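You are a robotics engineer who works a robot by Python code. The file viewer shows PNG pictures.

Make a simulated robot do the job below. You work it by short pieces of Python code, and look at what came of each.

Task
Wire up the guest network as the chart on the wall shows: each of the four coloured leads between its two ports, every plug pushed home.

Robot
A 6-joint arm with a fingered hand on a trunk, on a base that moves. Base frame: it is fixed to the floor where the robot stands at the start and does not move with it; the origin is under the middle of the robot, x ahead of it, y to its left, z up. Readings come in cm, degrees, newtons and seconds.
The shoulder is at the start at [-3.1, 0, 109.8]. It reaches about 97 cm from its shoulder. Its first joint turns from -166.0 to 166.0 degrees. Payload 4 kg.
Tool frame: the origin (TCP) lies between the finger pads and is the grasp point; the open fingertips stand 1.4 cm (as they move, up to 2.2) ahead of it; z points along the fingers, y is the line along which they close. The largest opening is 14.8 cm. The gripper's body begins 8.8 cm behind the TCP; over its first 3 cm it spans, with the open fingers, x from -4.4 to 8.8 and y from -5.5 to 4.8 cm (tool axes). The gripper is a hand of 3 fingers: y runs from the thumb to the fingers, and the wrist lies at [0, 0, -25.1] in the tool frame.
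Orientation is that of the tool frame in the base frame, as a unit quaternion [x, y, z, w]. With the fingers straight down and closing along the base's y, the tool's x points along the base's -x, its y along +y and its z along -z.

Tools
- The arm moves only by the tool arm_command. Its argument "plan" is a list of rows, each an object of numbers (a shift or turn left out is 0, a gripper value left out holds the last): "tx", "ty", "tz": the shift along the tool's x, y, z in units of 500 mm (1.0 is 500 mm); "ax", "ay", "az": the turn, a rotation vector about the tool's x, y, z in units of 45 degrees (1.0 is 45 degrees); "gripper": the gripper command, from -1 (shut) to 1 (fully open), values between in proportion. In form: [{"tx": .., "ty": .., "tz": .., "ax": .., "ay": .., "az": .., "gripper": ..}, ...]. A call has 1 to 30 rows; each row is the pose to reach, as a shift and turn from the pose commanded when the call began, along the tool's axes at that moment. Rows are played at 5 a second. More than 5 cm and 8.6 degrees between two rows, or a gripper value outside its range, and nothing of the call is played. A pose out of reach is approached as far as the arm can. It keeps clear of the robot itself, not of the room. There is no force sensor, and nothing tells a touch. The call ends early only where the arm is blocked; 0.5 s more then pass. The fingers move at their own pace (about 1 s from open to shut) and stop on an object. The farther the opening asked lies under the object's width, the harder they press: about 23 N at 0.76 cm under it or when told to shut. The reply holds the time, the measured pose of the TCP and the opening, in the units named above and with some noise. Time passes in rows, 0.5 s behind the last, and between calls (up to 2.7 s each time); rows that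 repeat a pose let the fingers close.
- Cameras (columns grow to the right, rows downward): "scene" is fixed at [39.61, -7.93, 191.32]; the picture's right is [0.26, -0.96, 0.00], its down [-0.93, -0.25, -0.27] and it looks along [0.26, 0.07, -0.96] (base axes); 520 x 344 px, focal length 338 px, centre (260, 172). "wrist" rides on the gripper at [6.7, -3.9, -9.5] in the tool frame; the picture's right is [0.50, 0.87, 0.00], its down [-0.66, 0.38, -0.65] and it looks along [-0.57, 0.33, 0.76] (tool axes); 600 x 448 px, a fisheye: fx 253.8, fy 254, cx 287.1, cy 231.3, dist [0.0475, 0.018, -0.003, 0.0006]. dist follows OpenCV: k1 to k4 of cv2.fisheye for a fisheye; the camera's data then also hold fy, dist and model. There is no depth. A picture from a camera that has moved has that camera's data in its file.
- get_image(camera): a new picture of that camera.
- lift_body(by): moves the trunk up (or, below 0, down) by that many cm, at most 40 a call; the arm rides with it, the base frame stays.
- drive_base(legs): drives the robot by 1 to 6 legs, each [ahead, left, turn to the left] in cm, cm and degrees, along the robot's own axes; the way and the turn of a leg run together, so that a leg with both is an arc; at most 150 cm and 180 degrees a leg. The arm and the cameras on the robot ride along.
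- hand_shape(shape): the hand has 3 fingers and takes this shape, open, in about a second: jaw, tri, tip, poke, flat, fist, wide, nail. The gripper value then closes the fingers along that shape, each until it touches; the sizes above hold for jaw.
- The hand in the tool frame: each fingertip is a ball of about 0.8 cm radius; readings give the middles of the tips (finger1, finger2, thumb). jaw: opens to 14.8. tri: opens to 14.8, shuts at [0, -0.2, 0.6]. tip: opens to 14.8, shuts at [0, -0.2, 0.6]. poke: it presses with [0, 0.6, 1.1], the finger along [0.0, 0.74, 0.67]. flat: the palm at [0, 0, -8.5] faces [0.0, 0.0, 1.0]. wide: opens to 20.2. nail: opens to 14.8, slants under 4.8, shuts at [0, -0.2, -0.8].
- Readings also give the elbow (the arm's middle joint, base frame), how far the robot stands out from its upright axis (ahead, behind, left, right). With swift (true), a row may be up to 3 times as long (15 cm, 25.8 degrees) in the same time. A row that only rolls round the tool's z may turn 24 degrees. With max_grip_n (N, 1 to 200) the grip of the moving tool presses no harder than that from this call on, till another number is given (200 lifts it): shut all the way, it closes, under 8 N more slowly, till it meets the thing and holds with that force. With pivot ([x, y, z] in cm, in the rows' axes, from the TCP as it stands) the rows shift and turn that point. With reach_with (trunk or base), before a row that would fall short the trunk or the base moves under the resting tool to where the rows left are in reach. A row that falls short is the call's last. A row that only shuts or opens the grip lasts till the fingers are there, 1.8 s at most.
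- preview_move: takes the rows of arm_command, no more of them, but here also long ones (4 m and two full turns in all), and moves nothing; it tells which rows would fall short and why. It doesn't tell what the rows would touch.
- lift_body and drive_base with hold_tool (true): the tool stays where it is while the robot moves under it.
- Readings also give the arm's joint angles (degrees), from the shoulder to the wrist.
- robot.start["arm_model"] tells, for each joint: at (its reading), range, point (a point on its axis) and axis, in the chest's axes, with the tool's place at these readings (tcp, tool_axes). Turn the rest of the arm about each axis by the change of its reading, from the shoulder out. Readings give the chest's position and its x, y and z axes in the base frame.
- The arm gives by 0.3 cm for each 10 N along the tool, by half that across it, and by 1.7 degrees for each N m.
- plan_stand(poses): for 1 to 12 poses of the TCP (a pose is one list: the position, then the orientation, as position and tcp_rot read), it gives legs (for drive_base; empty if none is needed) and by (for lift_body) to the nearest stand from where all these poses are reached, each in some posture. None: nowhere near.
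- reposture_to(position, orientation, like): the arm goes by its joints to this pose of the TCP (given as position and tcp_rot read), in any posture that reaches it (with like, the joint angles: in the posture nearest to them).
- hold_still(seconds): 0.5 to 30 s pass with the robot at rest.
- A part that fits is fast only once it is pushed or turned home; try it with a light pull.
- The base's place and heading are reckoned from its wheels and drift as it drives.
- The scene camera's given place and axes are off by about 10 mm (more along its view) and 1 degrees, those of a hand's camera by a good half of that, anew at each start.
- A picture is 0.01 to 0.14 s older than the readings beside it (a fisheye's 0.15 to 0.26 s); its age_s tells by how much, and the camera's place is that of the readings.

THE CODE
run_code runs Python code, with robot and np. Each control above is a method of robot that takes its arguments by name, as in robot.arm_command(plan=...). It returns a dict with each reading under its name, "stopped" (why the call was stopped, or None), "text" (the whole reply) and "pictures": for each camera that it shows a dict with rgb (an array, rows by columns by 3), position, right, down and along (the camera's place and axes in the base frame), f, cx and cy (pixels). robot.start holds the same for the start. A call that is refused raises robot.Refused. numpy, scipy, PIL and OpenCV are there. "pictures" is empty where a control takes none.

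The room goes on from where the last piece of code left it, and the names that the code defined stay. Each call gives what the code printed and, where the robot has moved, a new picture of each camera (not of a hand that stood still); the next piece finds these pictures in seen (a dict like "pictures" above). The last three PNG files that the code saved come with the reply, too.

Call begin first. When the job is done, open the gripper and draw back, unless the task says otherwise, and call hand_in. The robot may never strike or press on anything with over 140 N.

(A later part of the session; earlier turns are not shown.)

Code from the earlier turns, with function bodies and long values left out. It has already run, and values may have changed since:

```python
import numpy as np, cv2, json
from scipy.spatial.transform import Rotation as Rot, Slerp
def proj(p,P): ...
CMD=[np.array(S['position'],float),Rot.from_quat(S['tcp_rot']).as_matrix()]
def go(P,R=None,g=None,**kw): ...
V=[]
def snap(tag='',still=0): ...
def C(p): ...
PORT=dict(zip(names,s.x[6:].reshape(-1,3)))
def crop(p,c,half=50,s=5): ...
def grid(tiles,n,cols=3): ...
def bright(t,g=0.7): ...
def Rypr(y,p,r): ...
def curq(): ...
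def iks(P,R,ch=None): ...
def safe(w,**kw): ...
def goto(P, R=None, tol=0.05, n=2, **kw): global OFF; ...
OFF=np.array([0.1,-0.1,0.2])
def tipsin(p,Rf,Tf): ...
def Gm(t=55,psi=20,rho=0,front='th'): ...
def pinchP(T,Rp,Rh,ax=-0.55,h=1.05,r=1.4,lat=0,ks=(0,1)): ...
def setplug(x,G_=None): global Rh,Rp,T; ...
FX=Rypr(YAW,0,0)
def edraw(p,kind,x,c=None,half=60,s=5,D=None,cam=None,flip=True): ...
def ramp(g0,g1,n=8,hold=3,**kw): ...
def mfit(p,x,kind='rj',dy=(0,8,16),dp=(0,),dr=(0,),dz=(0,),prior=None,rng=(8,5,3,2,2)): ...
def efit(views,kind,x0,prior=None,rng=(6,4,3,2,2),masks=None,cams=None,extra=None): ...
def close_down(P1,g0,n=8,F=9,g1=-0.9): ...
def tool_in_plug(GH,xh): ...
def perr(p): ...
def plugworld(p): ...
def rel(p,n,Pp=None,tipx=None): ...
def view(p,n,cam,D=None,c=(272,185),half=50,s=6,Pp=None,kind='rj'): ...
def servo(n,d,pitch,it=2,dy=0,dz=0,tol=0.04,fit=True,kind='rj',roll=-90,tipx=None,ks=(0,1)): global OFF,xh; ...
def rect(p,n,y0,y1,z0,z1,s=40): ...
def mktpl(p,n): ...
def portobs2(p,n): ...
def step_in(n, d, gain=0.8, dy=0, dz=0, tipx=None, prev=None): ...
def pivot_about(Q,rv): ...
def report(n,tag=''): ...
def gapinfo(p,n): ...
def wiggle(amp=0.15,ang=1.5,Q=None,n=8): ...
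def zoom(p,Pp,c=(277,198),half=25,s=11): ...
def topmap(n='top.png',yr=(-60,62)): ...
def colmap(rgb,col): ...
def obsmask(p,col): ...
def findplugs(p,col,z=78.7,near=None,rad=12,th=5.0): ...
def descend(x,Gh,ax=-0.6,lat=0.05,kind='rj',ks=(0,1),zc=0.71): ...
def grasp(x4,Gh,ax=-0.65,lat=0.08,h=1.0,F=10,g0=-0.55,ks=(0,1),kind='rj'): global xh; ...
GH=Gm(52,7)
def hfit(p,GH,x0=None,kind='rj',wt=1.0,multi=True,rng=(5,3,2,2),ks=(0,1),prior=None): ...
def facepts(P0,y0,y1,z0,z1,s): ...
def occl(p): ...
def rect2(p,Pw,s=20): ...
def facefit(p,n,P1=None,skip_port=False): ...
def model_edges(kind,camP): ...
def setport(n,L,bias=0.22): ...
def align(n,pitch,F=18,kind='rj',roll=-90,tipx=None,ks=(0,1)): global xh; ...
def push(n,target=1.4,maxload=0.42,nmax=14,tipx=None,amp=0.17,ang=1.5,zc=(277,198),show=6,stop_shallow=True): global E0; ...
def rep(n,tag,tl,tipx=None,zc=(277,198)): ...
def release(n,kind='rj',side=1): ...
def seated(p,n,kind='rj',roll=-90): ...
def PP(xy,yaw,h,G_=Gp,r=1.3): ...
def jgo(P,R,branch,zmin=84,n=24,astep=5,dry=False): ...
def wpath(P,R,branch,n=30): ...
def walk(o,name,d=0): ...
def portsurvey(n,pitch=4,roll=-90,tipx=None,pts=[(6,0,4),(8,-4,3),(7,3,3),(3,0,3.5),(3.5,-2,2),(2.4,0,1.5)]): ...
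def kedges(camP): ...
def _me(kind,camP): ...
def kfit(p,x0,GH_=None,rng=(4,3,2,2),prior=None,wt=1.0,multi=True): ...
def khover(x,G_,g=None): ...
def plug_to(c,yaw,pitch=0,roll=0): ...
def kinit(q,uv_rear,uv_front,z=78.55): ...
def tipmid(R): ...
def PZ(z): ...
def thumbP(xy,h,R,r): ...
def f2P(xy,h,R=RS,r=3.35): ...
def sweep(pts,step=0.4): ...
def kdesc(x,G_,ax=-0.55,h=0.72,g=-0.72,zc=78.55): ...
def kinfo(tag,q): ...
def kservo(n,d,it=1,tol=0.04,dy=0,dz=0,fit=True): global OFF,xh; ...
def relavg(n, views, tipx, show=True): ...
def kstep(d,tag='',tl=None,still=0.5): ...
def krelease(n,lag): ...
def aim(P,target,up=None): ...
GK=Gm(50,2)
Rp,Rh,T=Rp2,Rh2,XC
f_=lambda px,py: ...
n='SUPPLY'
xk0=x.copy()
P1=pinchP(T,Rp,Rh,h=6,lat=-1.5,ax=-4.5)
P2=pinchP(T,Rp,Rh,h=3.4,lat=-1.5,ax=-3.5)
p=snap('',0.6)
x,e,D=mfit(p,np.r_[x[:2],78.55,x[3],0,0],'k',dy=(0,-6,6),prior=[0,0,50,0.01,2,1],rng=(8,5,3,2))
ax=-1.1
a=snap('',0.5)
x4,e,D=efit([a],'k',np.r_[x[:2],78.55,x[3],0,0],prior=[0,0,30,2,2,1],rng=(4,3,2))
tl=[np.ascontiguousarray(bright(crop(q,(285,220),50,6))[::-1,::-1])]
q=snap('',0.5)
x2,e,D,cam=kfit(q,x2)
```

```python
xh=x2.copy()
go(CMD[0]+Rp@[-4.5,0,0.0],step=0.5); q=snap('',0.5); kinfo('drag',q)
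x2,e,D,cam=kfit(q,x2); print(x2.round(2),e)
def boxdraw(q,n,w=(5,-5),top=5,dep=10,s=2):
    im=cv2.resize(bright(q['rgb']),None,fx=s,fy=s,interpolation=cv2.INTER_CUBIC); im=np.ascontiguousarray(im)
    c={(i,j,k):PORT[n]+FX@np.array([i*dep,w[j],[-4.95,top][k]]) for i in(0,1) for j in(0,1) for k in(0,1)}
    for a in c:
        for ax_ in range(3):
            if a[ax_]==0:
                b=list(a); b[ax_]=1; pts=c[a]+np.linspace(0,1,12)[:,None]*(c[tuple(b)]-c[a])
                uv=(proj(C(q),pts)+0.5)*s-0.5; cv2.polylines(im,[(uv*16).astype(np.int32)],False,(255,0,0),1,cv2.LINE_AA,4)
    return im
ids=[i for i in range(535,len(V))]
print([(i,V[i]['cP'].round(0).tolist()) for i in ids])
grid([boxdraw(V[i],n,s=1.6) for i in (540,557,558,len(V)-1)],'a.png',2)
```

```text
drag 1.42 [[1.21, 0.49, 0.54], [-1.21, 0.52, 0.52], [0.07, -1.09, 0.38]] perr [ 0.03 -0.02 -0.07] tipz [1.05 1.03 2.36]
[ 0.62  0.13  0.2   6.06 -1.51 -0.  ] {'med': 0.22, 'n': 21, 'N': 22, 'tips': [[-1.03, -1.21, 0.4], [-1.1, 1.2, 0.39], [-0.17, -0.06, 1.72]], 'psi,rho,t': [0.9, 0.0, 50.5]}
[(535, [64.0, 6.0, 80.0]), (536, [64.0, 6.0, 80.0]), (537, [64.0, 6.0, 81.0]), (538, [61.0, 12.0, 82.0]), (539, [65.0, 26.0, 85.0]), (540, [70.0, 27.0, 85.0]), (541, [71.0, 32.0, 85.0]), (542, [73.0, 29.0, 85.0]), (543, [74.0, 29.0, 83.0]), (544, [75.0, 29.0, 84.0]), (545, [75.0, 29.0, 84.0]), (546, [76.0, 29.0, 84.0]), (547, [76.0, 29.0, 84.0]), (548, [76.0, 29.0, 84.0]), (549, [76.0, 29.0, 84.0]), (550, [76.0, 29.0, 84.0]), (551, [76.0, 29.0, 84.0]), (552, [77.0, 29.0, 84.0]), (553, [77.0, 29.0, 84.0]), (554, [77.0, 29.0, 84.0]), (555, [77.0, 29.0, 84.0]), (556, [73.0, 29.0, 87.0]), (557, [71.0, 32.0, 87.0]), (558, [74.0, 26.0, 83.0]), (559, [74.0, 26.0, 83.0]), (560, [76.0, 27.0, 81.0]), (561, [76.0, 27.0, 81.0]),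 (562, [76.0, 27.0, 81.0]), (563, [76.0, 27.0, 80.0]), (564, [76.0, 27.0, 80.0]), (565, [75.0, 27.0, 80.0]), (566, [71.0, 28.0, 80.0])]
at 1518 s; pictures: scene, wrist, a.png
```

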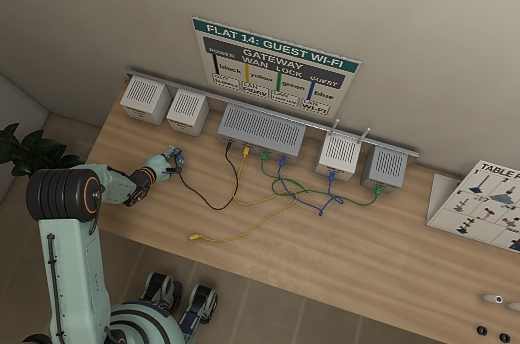

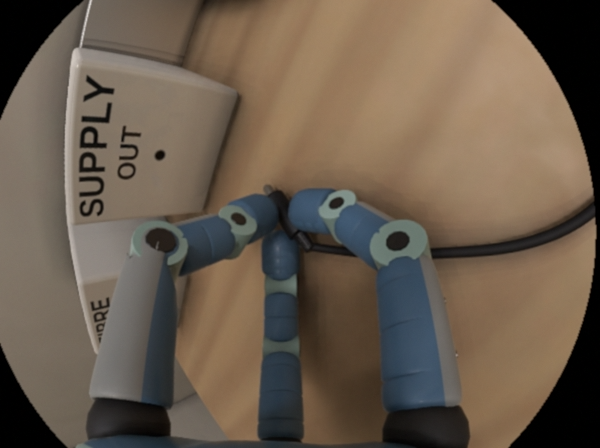

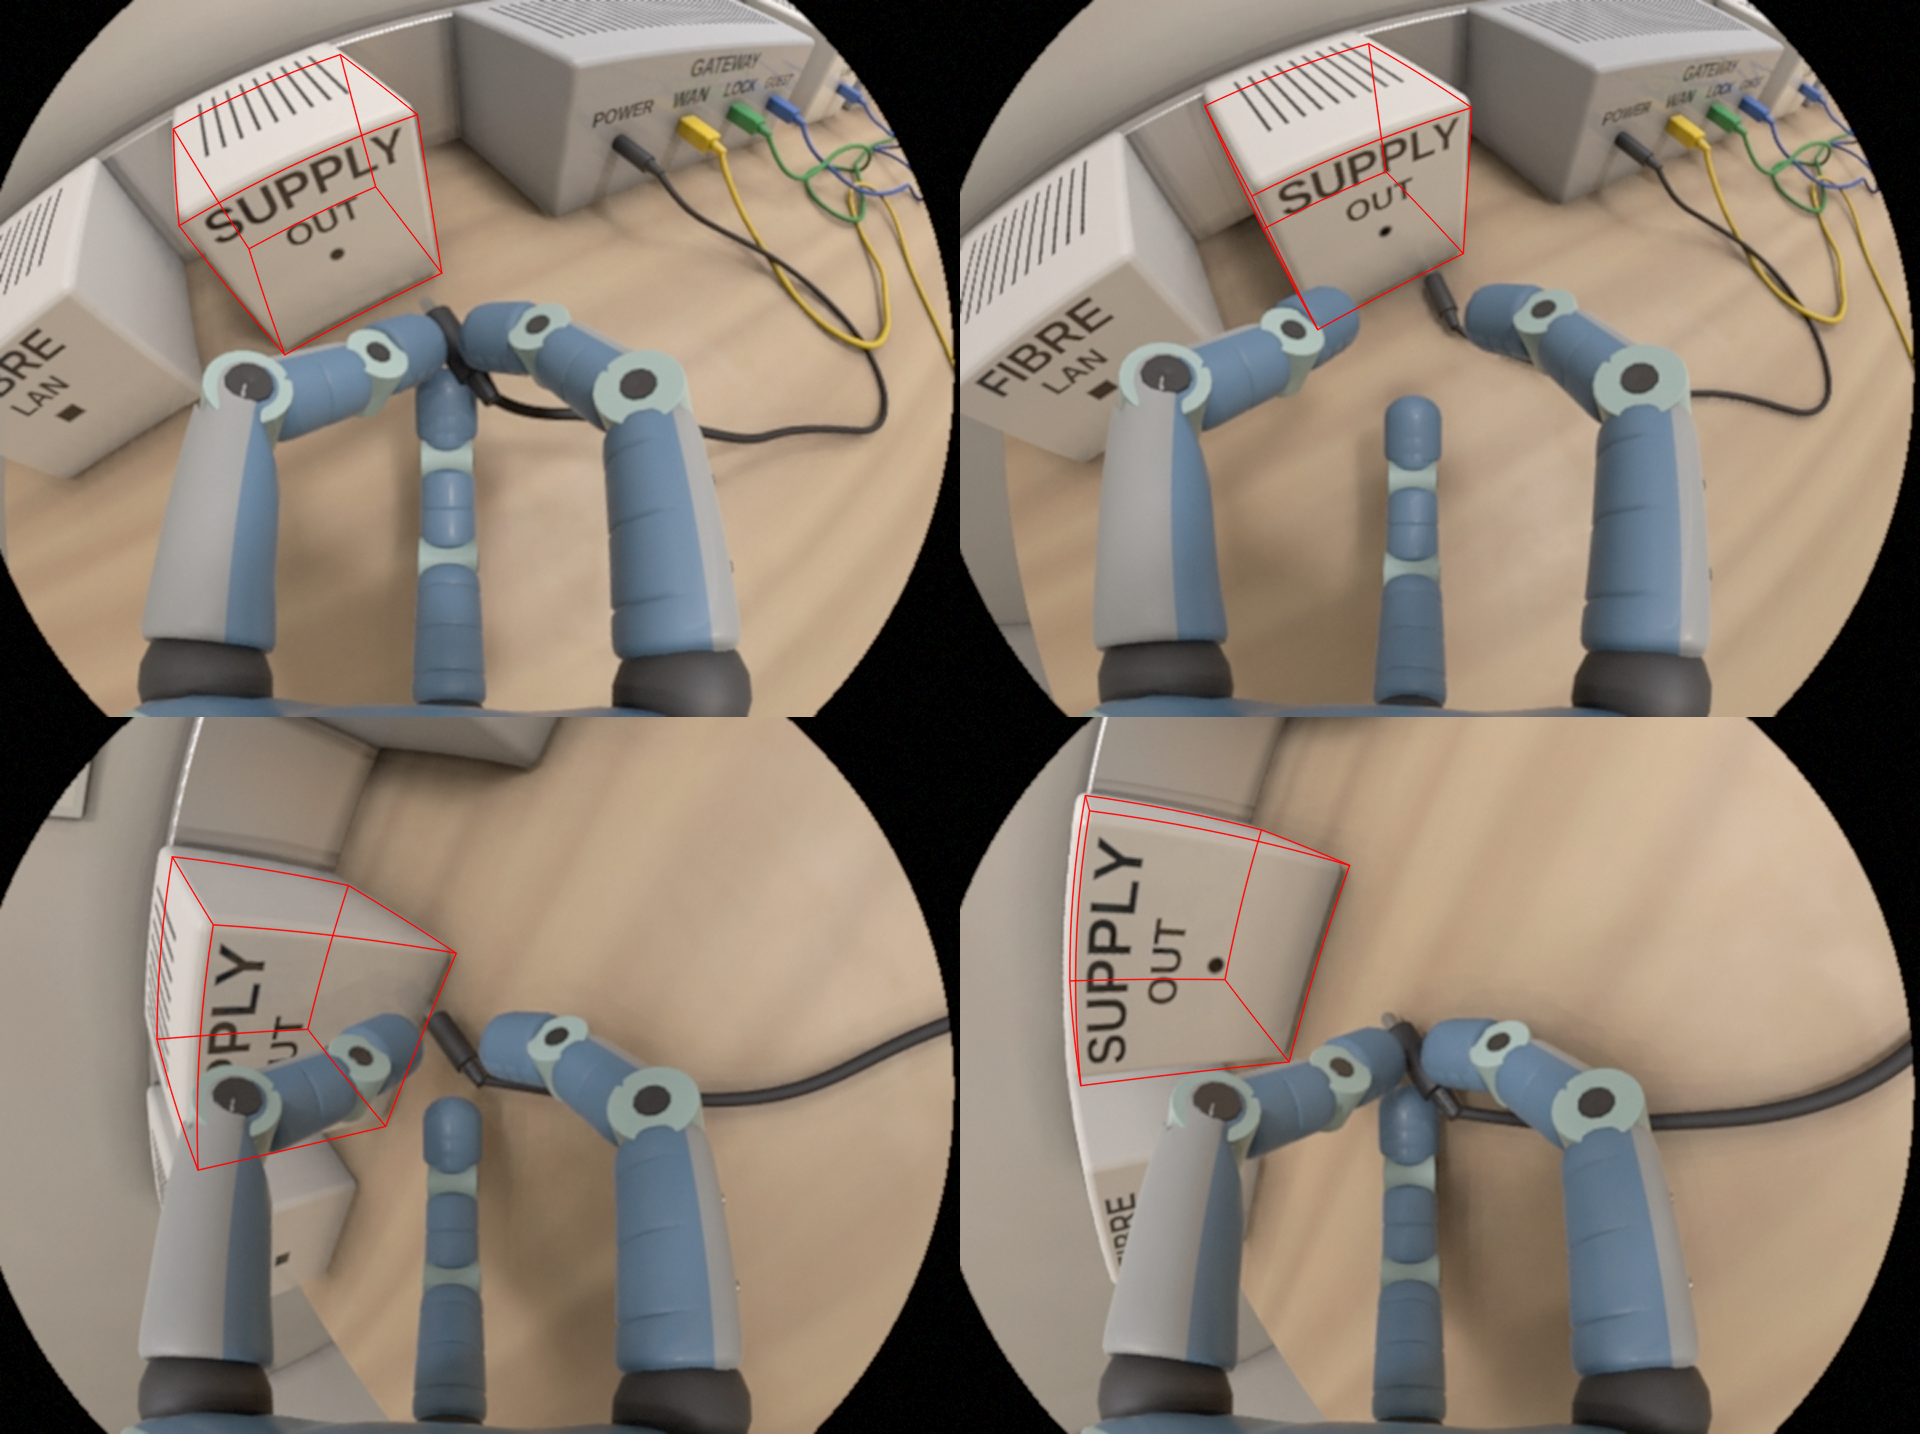

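```python
xh=np.array([0.62,0.13,0.2,6.3,-1.5,0])
TOP=5.4; WL=5.0
def rpose(xb,clear,t_extra=0,lat=0,roll=-45,x_=None):
    # hand pose that lays the plug's axis along the top left edge, its middle xb behind the face, `clear` above contact; t_extra tilts the hand about the pinch
    o,Gt=tool_in_plug(GH,xh if x_ is None else x_); Rpl=FX@Rypr(0,0,roll)
    c=PORT[n]+FX@np.array([xb,WL,TOP])+Rpl@np.array([0,lat,0.565+clear])
    P=c+Rpl@o; R=Rpl@Gt; piv=P+R@np.array([0,0.52,0.53])
    M=Rot.from_rotvec(-np.radians(t_extra)*Rpl[:,1]).as_matrix()
    return piv+M@(P-piv),M@R
P,R=rpose(3.0,1.5,12); print(P,[np.round(a[0]) for a in iks(P,R)],curq()); print((FX@Rypr(0,0,-45)).T@R)
safe([(CMD[0]+[0,0,1.5],CMD[1])],step=0.4); q=snap('',0.5); kinfo('lift',q)
P1,R1=rpose(-7,1.5,6)
safe([(CMD[0]+[0,1,3],CMD[1]),(P1-OFF,R1)],step=1.2,astep=4); q=snap('',0.6); kinfo('up',q)
x2,e,D,cam=kfit(q,xh); print(x2.round(2),e)
grid([edraw(q,'k',x2,(285,220),50,7,D[0],cam,flip=False),boxdraw(q,n,top=TOP,dep=11,s=700/448)[:700,:700]],'a.png',2)
```

```text
[81.6  35.5  90.62] [array([-27.,  48.,  96.,  59., -57., 104.]), array([ -27.,   48.,   96., -121.,   57.,  -76.])] [-17.4  44.4 118.4  37.6 -44.4 170. ]
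[[ 0.01 -0.46  0.89]
 [-1.   -0.01  0.01]
 [ 0.   -0.89 -0.46]]
lift 1.42 [[1.21, 0.49, 0.54], [-1.21, 0.52, 0.52], [0.07, -1.09, 0.38]] perr [-0.   -0.    0.05] tipz [2.66 2.64 3.97]
up 1.42 [[1.19, 0.5, 0.42], [-1.12, 0.49, 0.56], [0.07, -1.09, 0.38]] perr [ 0.02 -0.06 -0.05] tipz [12.88 11.2  13.04]
[ 0.55  0.05  0.29  3.99 -7.67  0.  ] {'med': 0.15, 'n': 25, 'N': 25, 'tips': [[-0.97, -1.16, 0.48], [-0.98, 1.16, 0.4], [0.08, 0.01, 1.62]], 'psi,rho,t': [3.0, 0.4, 44.3]}
at 1526 s; pictures: scene, wrist, a.png
```

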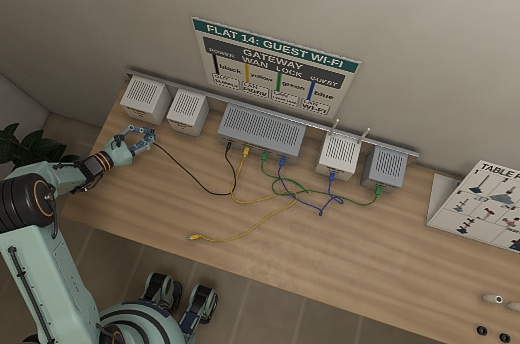

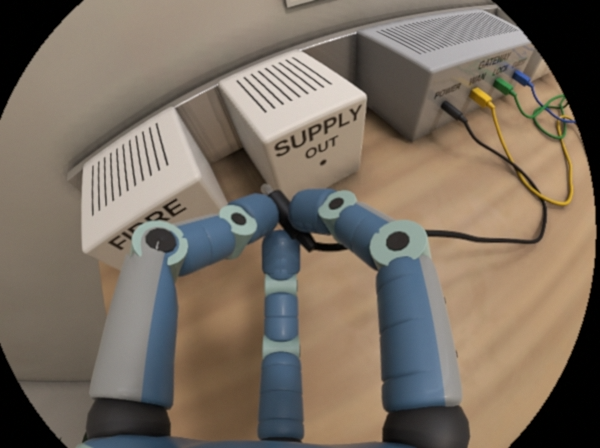

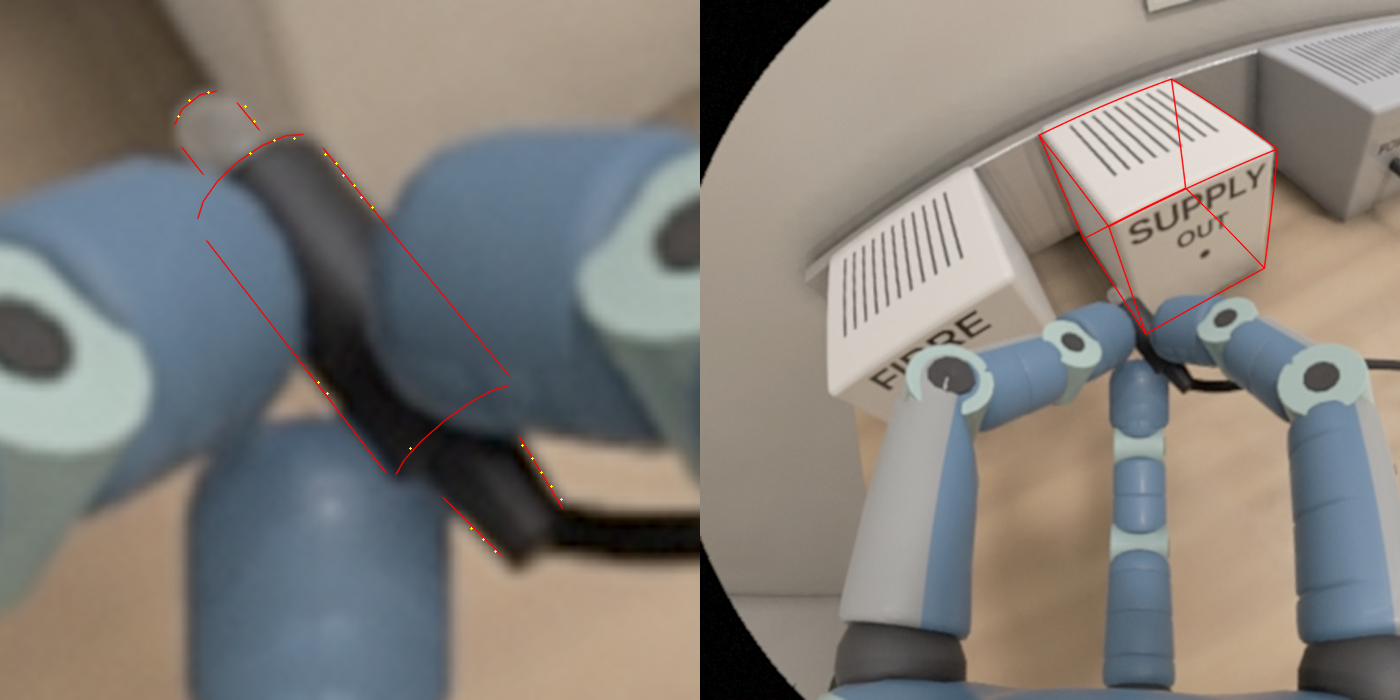

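```python
qa=q
P1,R1=rpose(-2.5,1.5,6); safe([(P1-OFF,R1)],step=0.8,astep=3); q=snap('',0.6); kinfo('near',q)
x2,e,D,cam=kfit(q,xh); print(x2.round(2),e)
def bz(q,Q,half=50,s=6,**kw):
    im=boxdraw(q,n,s=s,**kw); c=(proj(C(q),Q)*s).astype(int); h=half*s
    im=np.pad(im,((h,h),(h,h),(0,0))); return np.ascontiguousarray(im[c[1]:c[1]+2*h,c[0]:c[0]+2*h])
Q=PORT[n]+FX@[1.0,5,5.4]
grid([bz(v,Q,top=TOP,dep=11) for v in (V[541],V[555],V[557],V[566],qa,q)],'a.png',3)
```

```text
near 0.0 [[0.66, 0.37, 0.64], [-0.63, 0.43, 0.68], [-0.01, -0.61, 0.75]] perr [0.1  0.11 0.08] tipz [12.62 11.66 12.68]
[-4.04 -0.01 -0.39  0.47  1.6   0.  ] {'med': 0.38, 'n': 7, 'N': 13, 'tips': [[3.81, -0.64, 1.11], [3.66, 0.64, 1.03], [4.4, 0.1, 1.83]], 'psi,rho,t': [6.5, -0.2, 53.6]}
at 1529 s; pictures: scene, wrist, a.png
```

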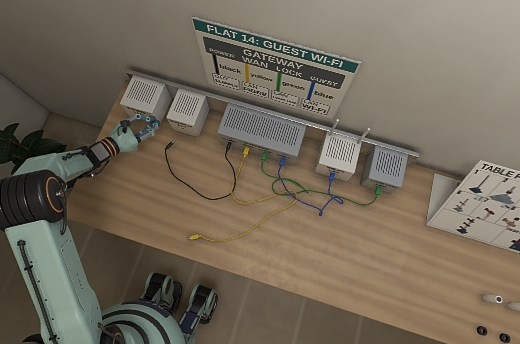

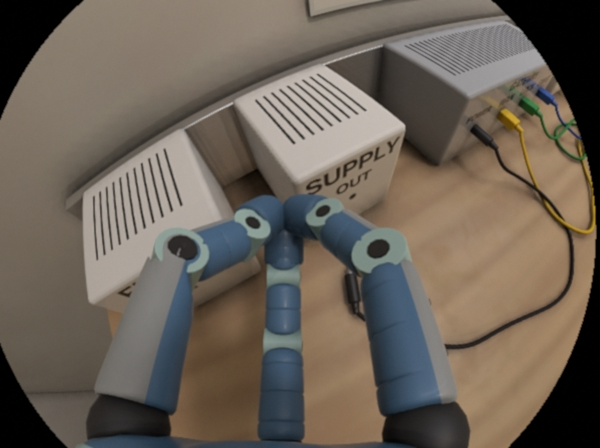

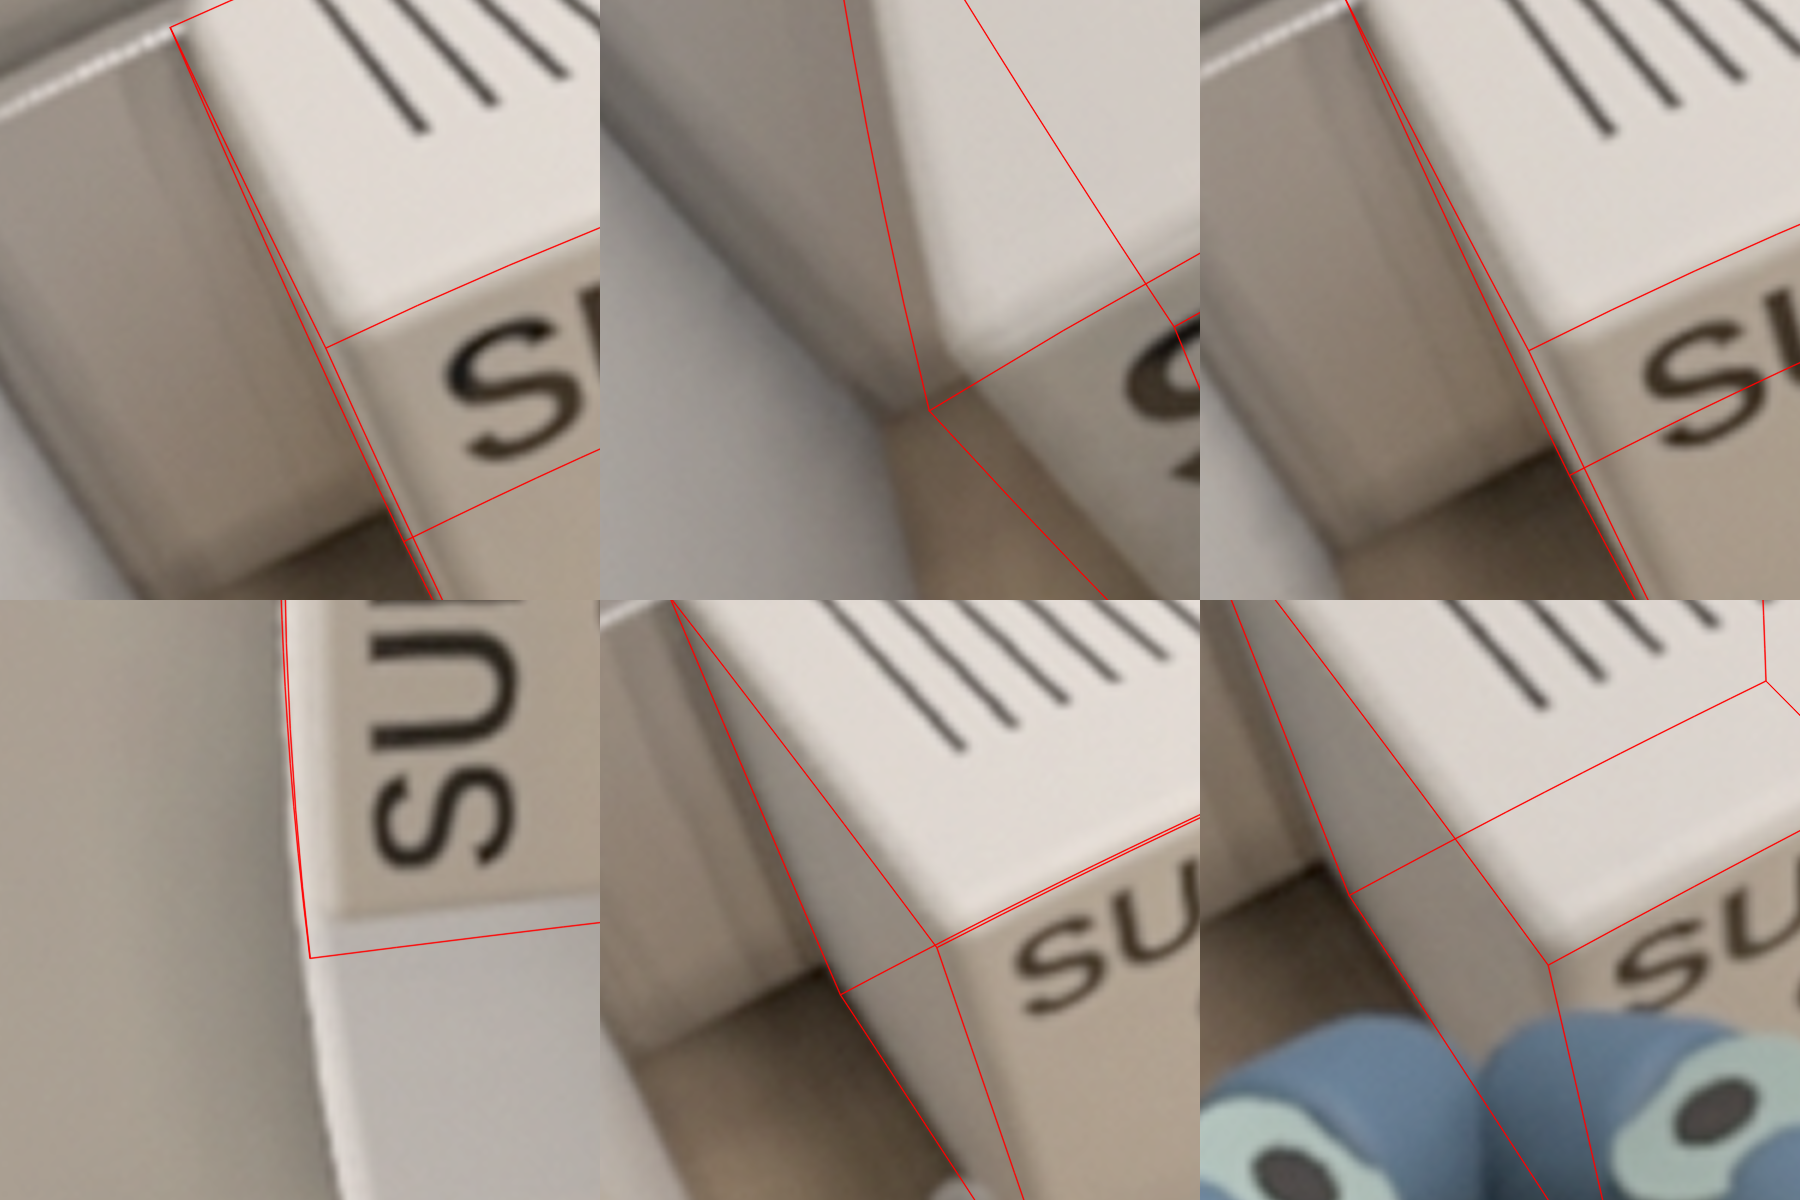

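```python
qdrop=q
print(PORT['POWER'])
def boxdraw(q,n,w=(5,-5),top=5.4,dep=11,s=2,x0=0):
    im=cv2.resize(bright(q['rgb']),None,fx=s,fy=s,interpolation=cv2.INTER_CUBIC); im=np.ascontiguousarray(im)
    c={(i,j,k):PORT[n]+FX@np.array([x0+i*dep,w[j],[-4.95,top][k]]) for i in(0,1) for j in(0,1) for k in(0,1)}
    for a in c:
        for ax_ in range(3):
            if a[ax_]==0:
                b=list(a); b[ax_]=1; pts=c[a]+np.linspace(0,1,24)[:,None]*(c[tuple(b)]-c[a])
                uv=(proj(C(q),pts)+0.5)*s-0.5; cv2.polylines(im,[(uv*16).astype(np.int32)],False,(255,0,0),1,cv2.LINE_AA,4)
    return im
def bz(q,nn,Q,half=50,s=6,**kw):
    im=boxdraw(q,nn,s=s,**kw); c=(proj(C(q),Q)*s).astype(int); h=half*s
    im=np.pad(im,((h,h),(h,h),(0,0))); return np.ascontiguousarray(im[c[1]:c[1]+2*h,c[0]:c[0]+2*h])
Rs=FX@Rypr(0,0,-45)@Gm(56,0)
LG=[]
for P in [(74,24,93),(75,18.5,92),(75,14,93)]:
    safe([(np.array(P,float),Rs)],step=1.5,g=-0.7); LG.append(snap('',0.6)); print(curq(),perr(LG[-1])[0].round(2))
Q=PORT['POWER']+FX@[1.0,5,5.4]
grid([bz(v,'POWER',Q,w=(5,-24)) for v in [V[540],V[557],qdrop]+LG],'a.png',3)
```

```text
[78.38 10.88 82.98]
[-19.1  35.6 117.4  54.8 -56.8 111.1] [0.07 0.1  0.07]
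[-11.8  36.5 117.8  46.1 -55.2 115. ] [0.07 0.08 0.14]
[ -6.   34.4 119.7  39.6 -53.2 117. ] [-0.01 -0.08  0.11]
at 1535 s; pictures: scene, wrist, a.png
```

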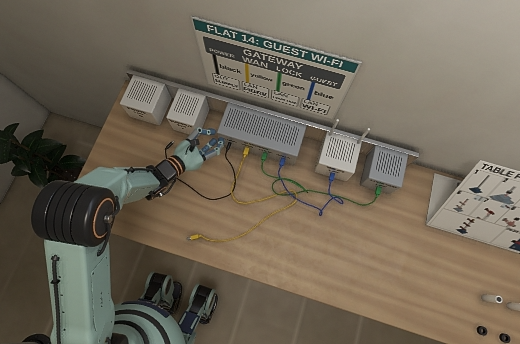

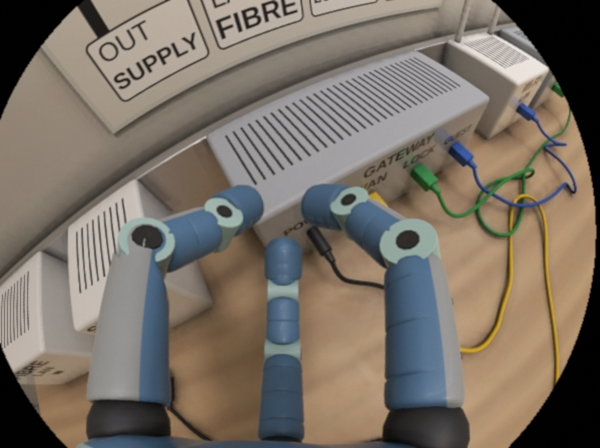

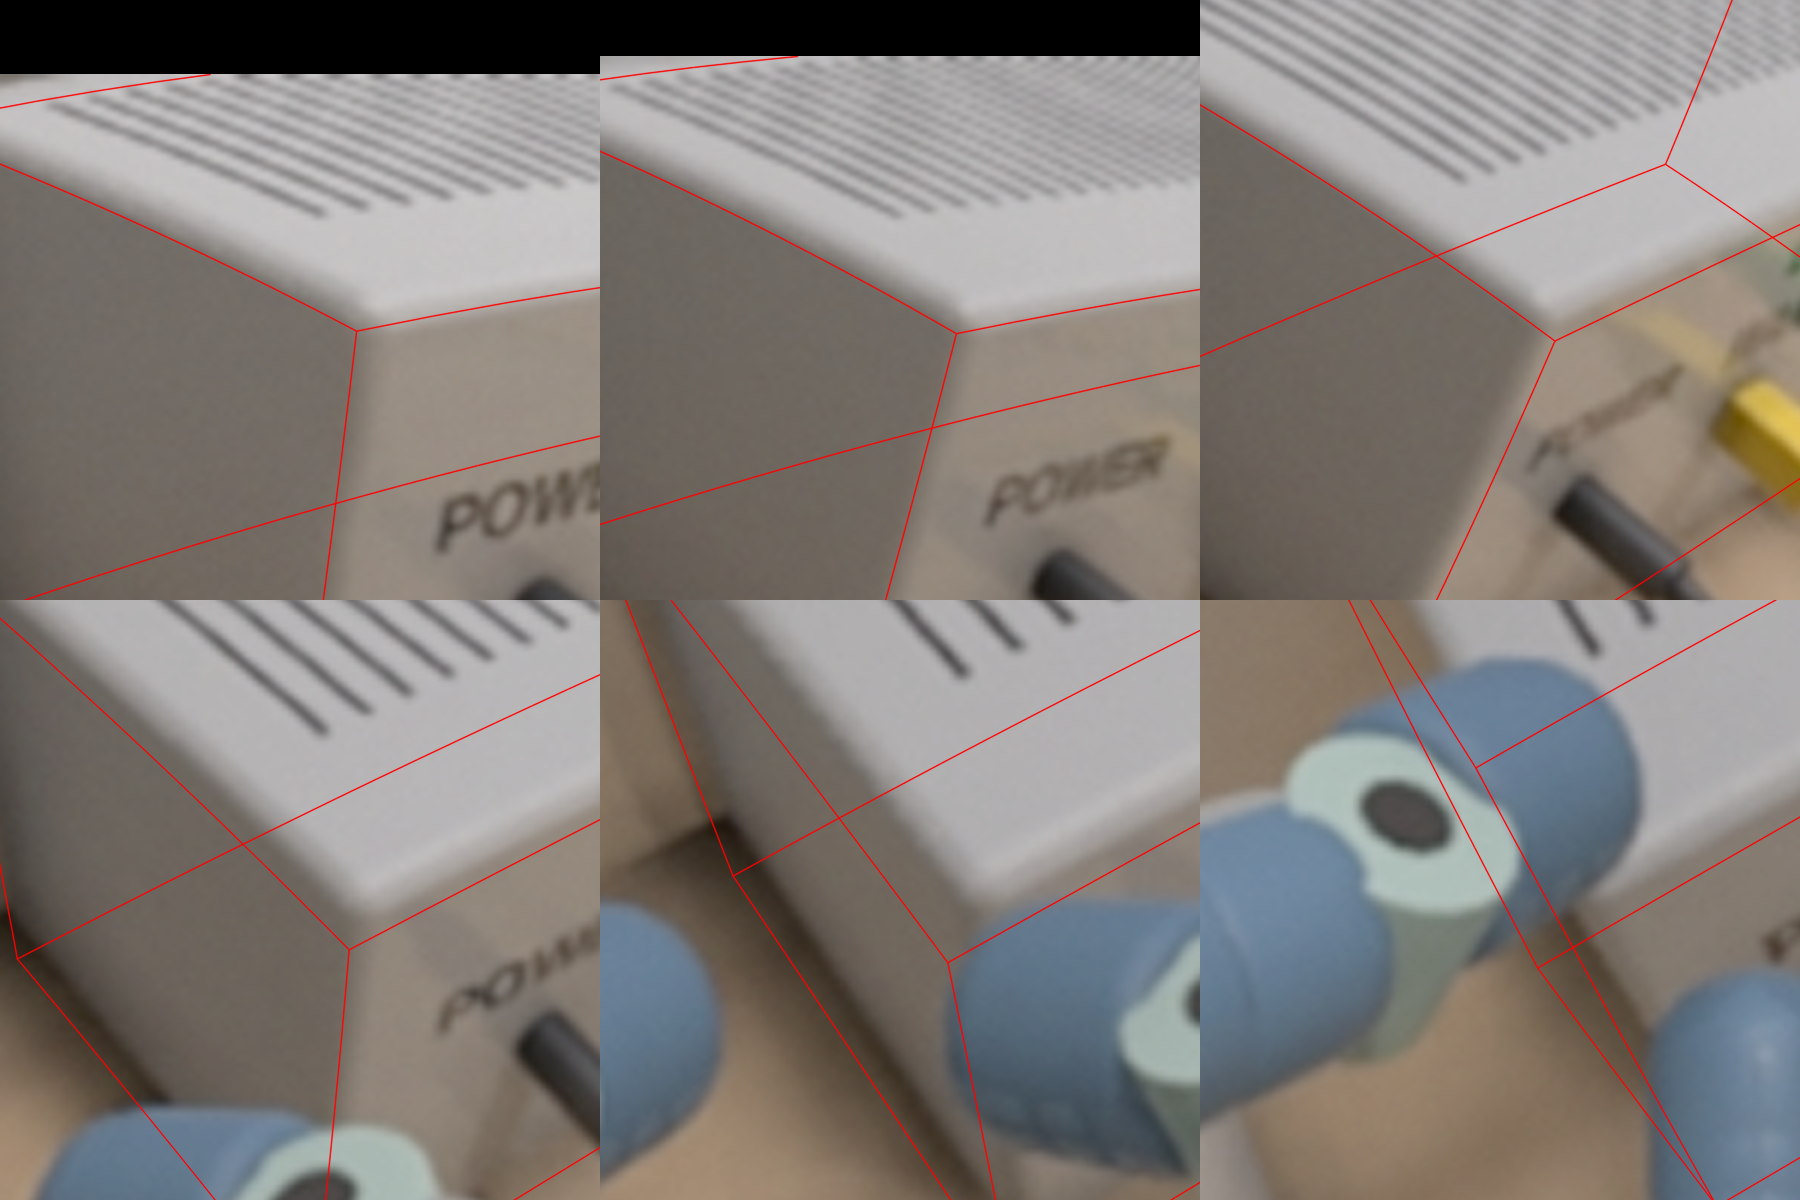

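```python
Q=PORT['POWER']+FX@[1.0,4.5,5.5]
grid([bz(v,'POWER',Q,w=(4.5,-24),top=5.52,x0=0.2) for v in [V[540],V[566],qdrop]+LG],'a.png',3)
x=kinit(qdrop,(354,303),(349,272)); print(x)
x,e,D=mfit(qdrop,x,'k',dy=(0,-6,6),prior=[0,0,50,0.01,2,1],rng=(8,5,3,2)); print(x,e)
grid([edraw(qdrop,'k',x,None,40,8,D[0],flip=False)],'b.png',1)
topmap('top.png')
```

```text
[ 74.02  32.38  78.55 -26.82   0.     0.  ]
[ 73.96  32.41  78.55 -27.49  -0.01   0.  ] {'med': 0.19, 'n': 55, 'N': 57, 'sd': array([0.02, 0.01, 0.01, 0.62, 0.25, 0.5 ])}
at 1535 s; pictures: a.png, b.png, top.png
```

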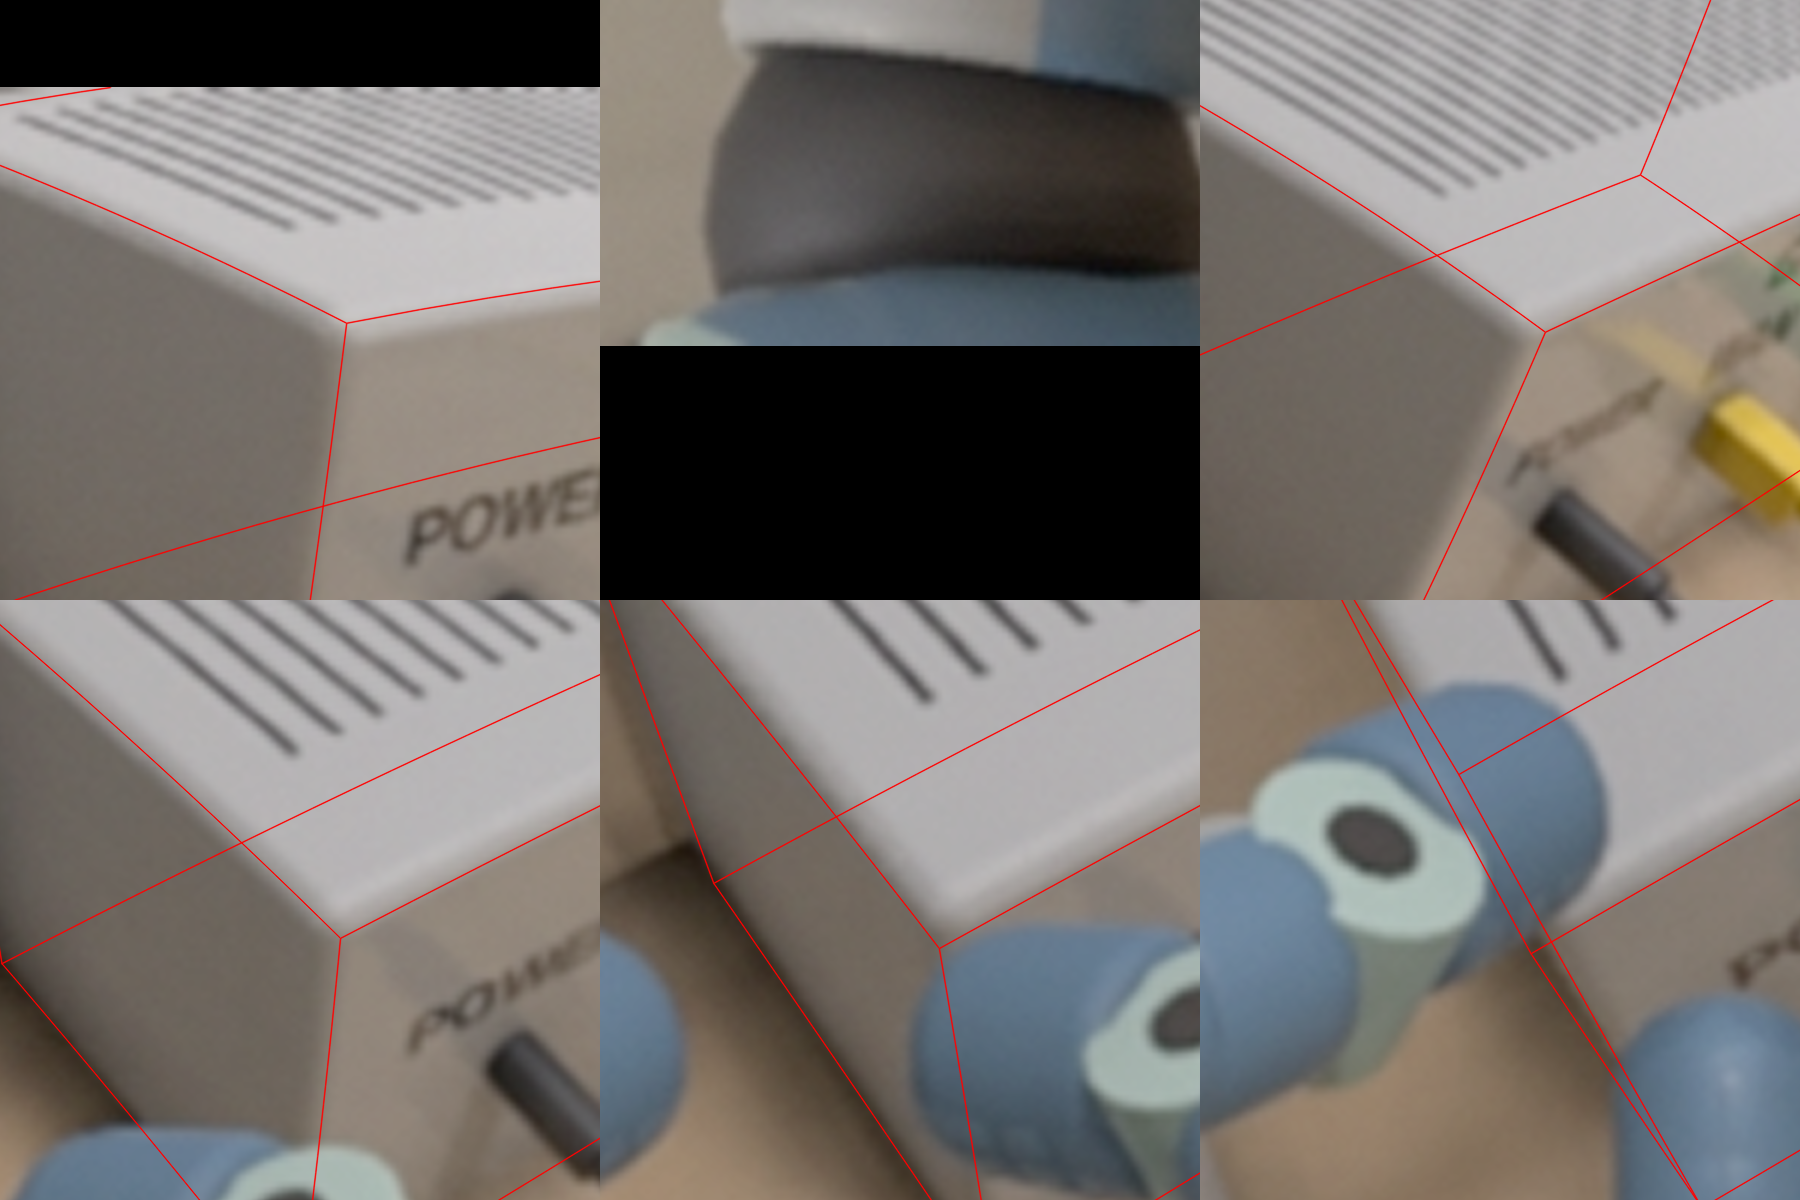

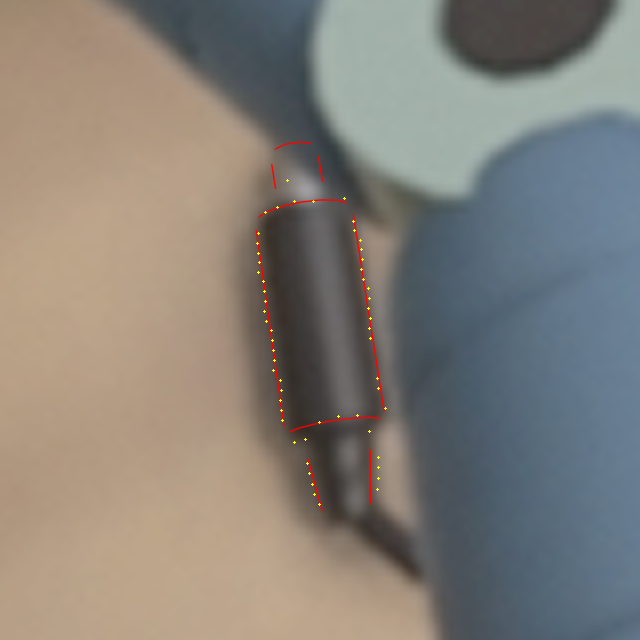

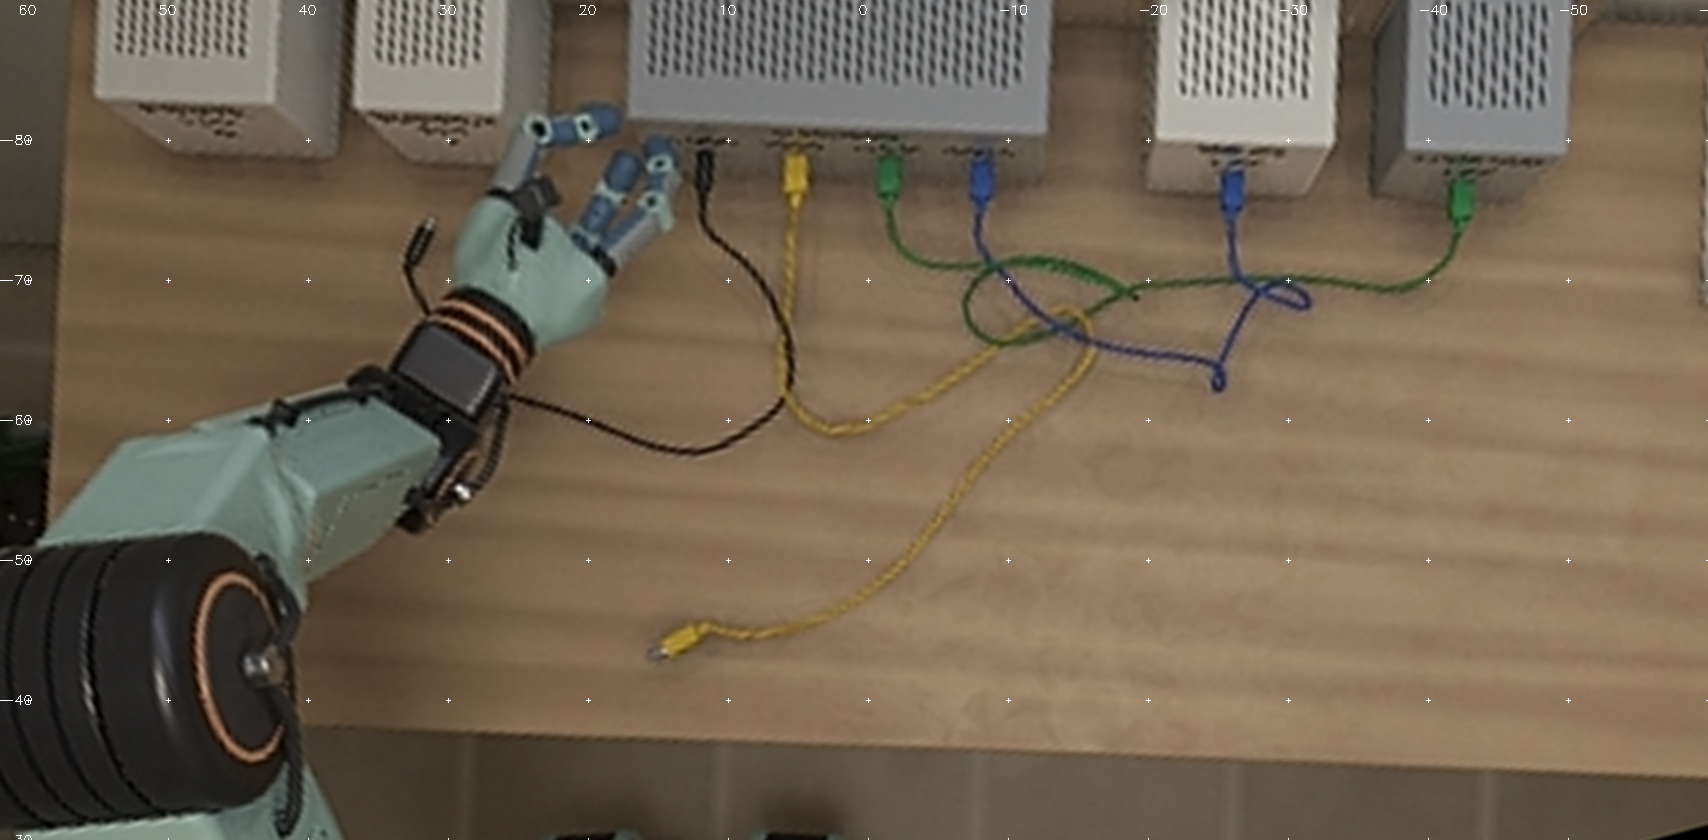

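```python
RW,RT=4.45,5.45
Rr=FX@Rypr(0,0,-45)
def ridge(zf,t,xb=2.8,lat=0,psi=2):
    R=Rr@Gm(t,psi); c=PORT['POWER']+FX@np.array([xb,RW,RT])+Rr@np.array([0,lat,0.565+zf])
    return c-R@np.array([0,0.5,0.45]),R
def xexp(t,ax,zf,psi=2):
    o=np.array([-0.55,0,0.4])-GH@np.array([0,0.7,0.55]); Rq=GH@Gm(t,psi).T
    return np.r_[o+GH@np.array([0,0.5,0.45])-Rq@[ax,0,zf],Rot.from_matrix(Rq).as_euler('ZYX',degrees=True)]
print(xexp(50,-1,0.3),xexp(70,-0.9,-0.4))
# dry run above the edge to learn the pose offset there
P,R=ridge(2.2,56); p=goto(P,R,n=1,step=1); OFFR=OFF.copy(); print('OFFR',OFFR,curq())
x[5]=0; setplug(x,GK)
safe([(np.array([72,20,92.]),Rs),(pinchP(T,Rp,Rh,h=7,lat=-2,ax=-3)-OFF,Rh)],step=2,astep=6,g=-0.7)
P2=pinchP(T,Rp,Rh,h=3.5,lat=-2,ax=-1.5); p=goto(P2,Rh,n=0,step=1); p=snap('',0.6)
x,e,D=mfit(p,np.r_[x[:2],78.55,x[3],0,0],'k',dy=(0,-6,6),prior=[0,0,50,0.01,2,1],rng=(8,5,3,2)); print('hover',x,e,curq()); setplug(x,GK)
tl=[edraw(p,'k',x,None,50,7,D[0],flip=False)]
safe([(pinchP(T,Rp,Rh,h=3.0,ax=-1.0,r=1.9)-OFF,Rh)],step=1)
a=goto(pinchP(T,Rp,Rh,h=1.7,ax=-1.0,r=1.9),Rh,n=1,step=0.4); a=snap('',0.5)
x4,e,D=efit([a],'k',np.r_[x[:2],78.55,x[3],0,0],prior=[0,0,30,2,2,1],rng=(4,3,2)); print('down',x4,e['n'],e['N'],e['med']); setplug(x4,GK)
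kinfo('a',a); print(tipsin(a,Rp,T).round(2),curq())
grid(tl+[edraw(a,'k',x4,None,50,7,D[0],flip=False)],'a.png',2)
```

```text
[ 0.5   0.09  0.35  5.   -2.    0.07] [ 0.47  0.09  0.72  4.9  17.99 -0.65]
OFFR [ 0.09  0.1  -0.06] [ -8.9  41.4 105.2  46.5 -47.6 108.5]
hover [ 74.02  32.32  78.55 -26.37  -0.06   0.  ] {'med': 0.15, 'n': 55, 'N': 55, 'sd': array([0.02, 0.01, 0.01, 0.51, 0.27, 0.5 ])} [-24.1  43.4 111.   64.4 -43.1 156.7]
down [ 74.01  32.24  78.55 -26.56   0.04  -0.  ] 43 43 0.05
a 2.08 [[1.61, 1.02, 0.6], [-1.61, 0.97, 0.66], [-0.01, -1.93, 0.54]] perr [ 0.03 -0.02 -0.01] tipz [1.61 1.61 3.91]
[[-0.92 -1.57  1.61]
 [-0.94  1.65  1.61]
 [ 0.88  0.11  3.91]] [-24.4  46.7 106.8  64.3 -42.8 156. ]
at 1546 s; pictures: scene, wrist, a.png
```

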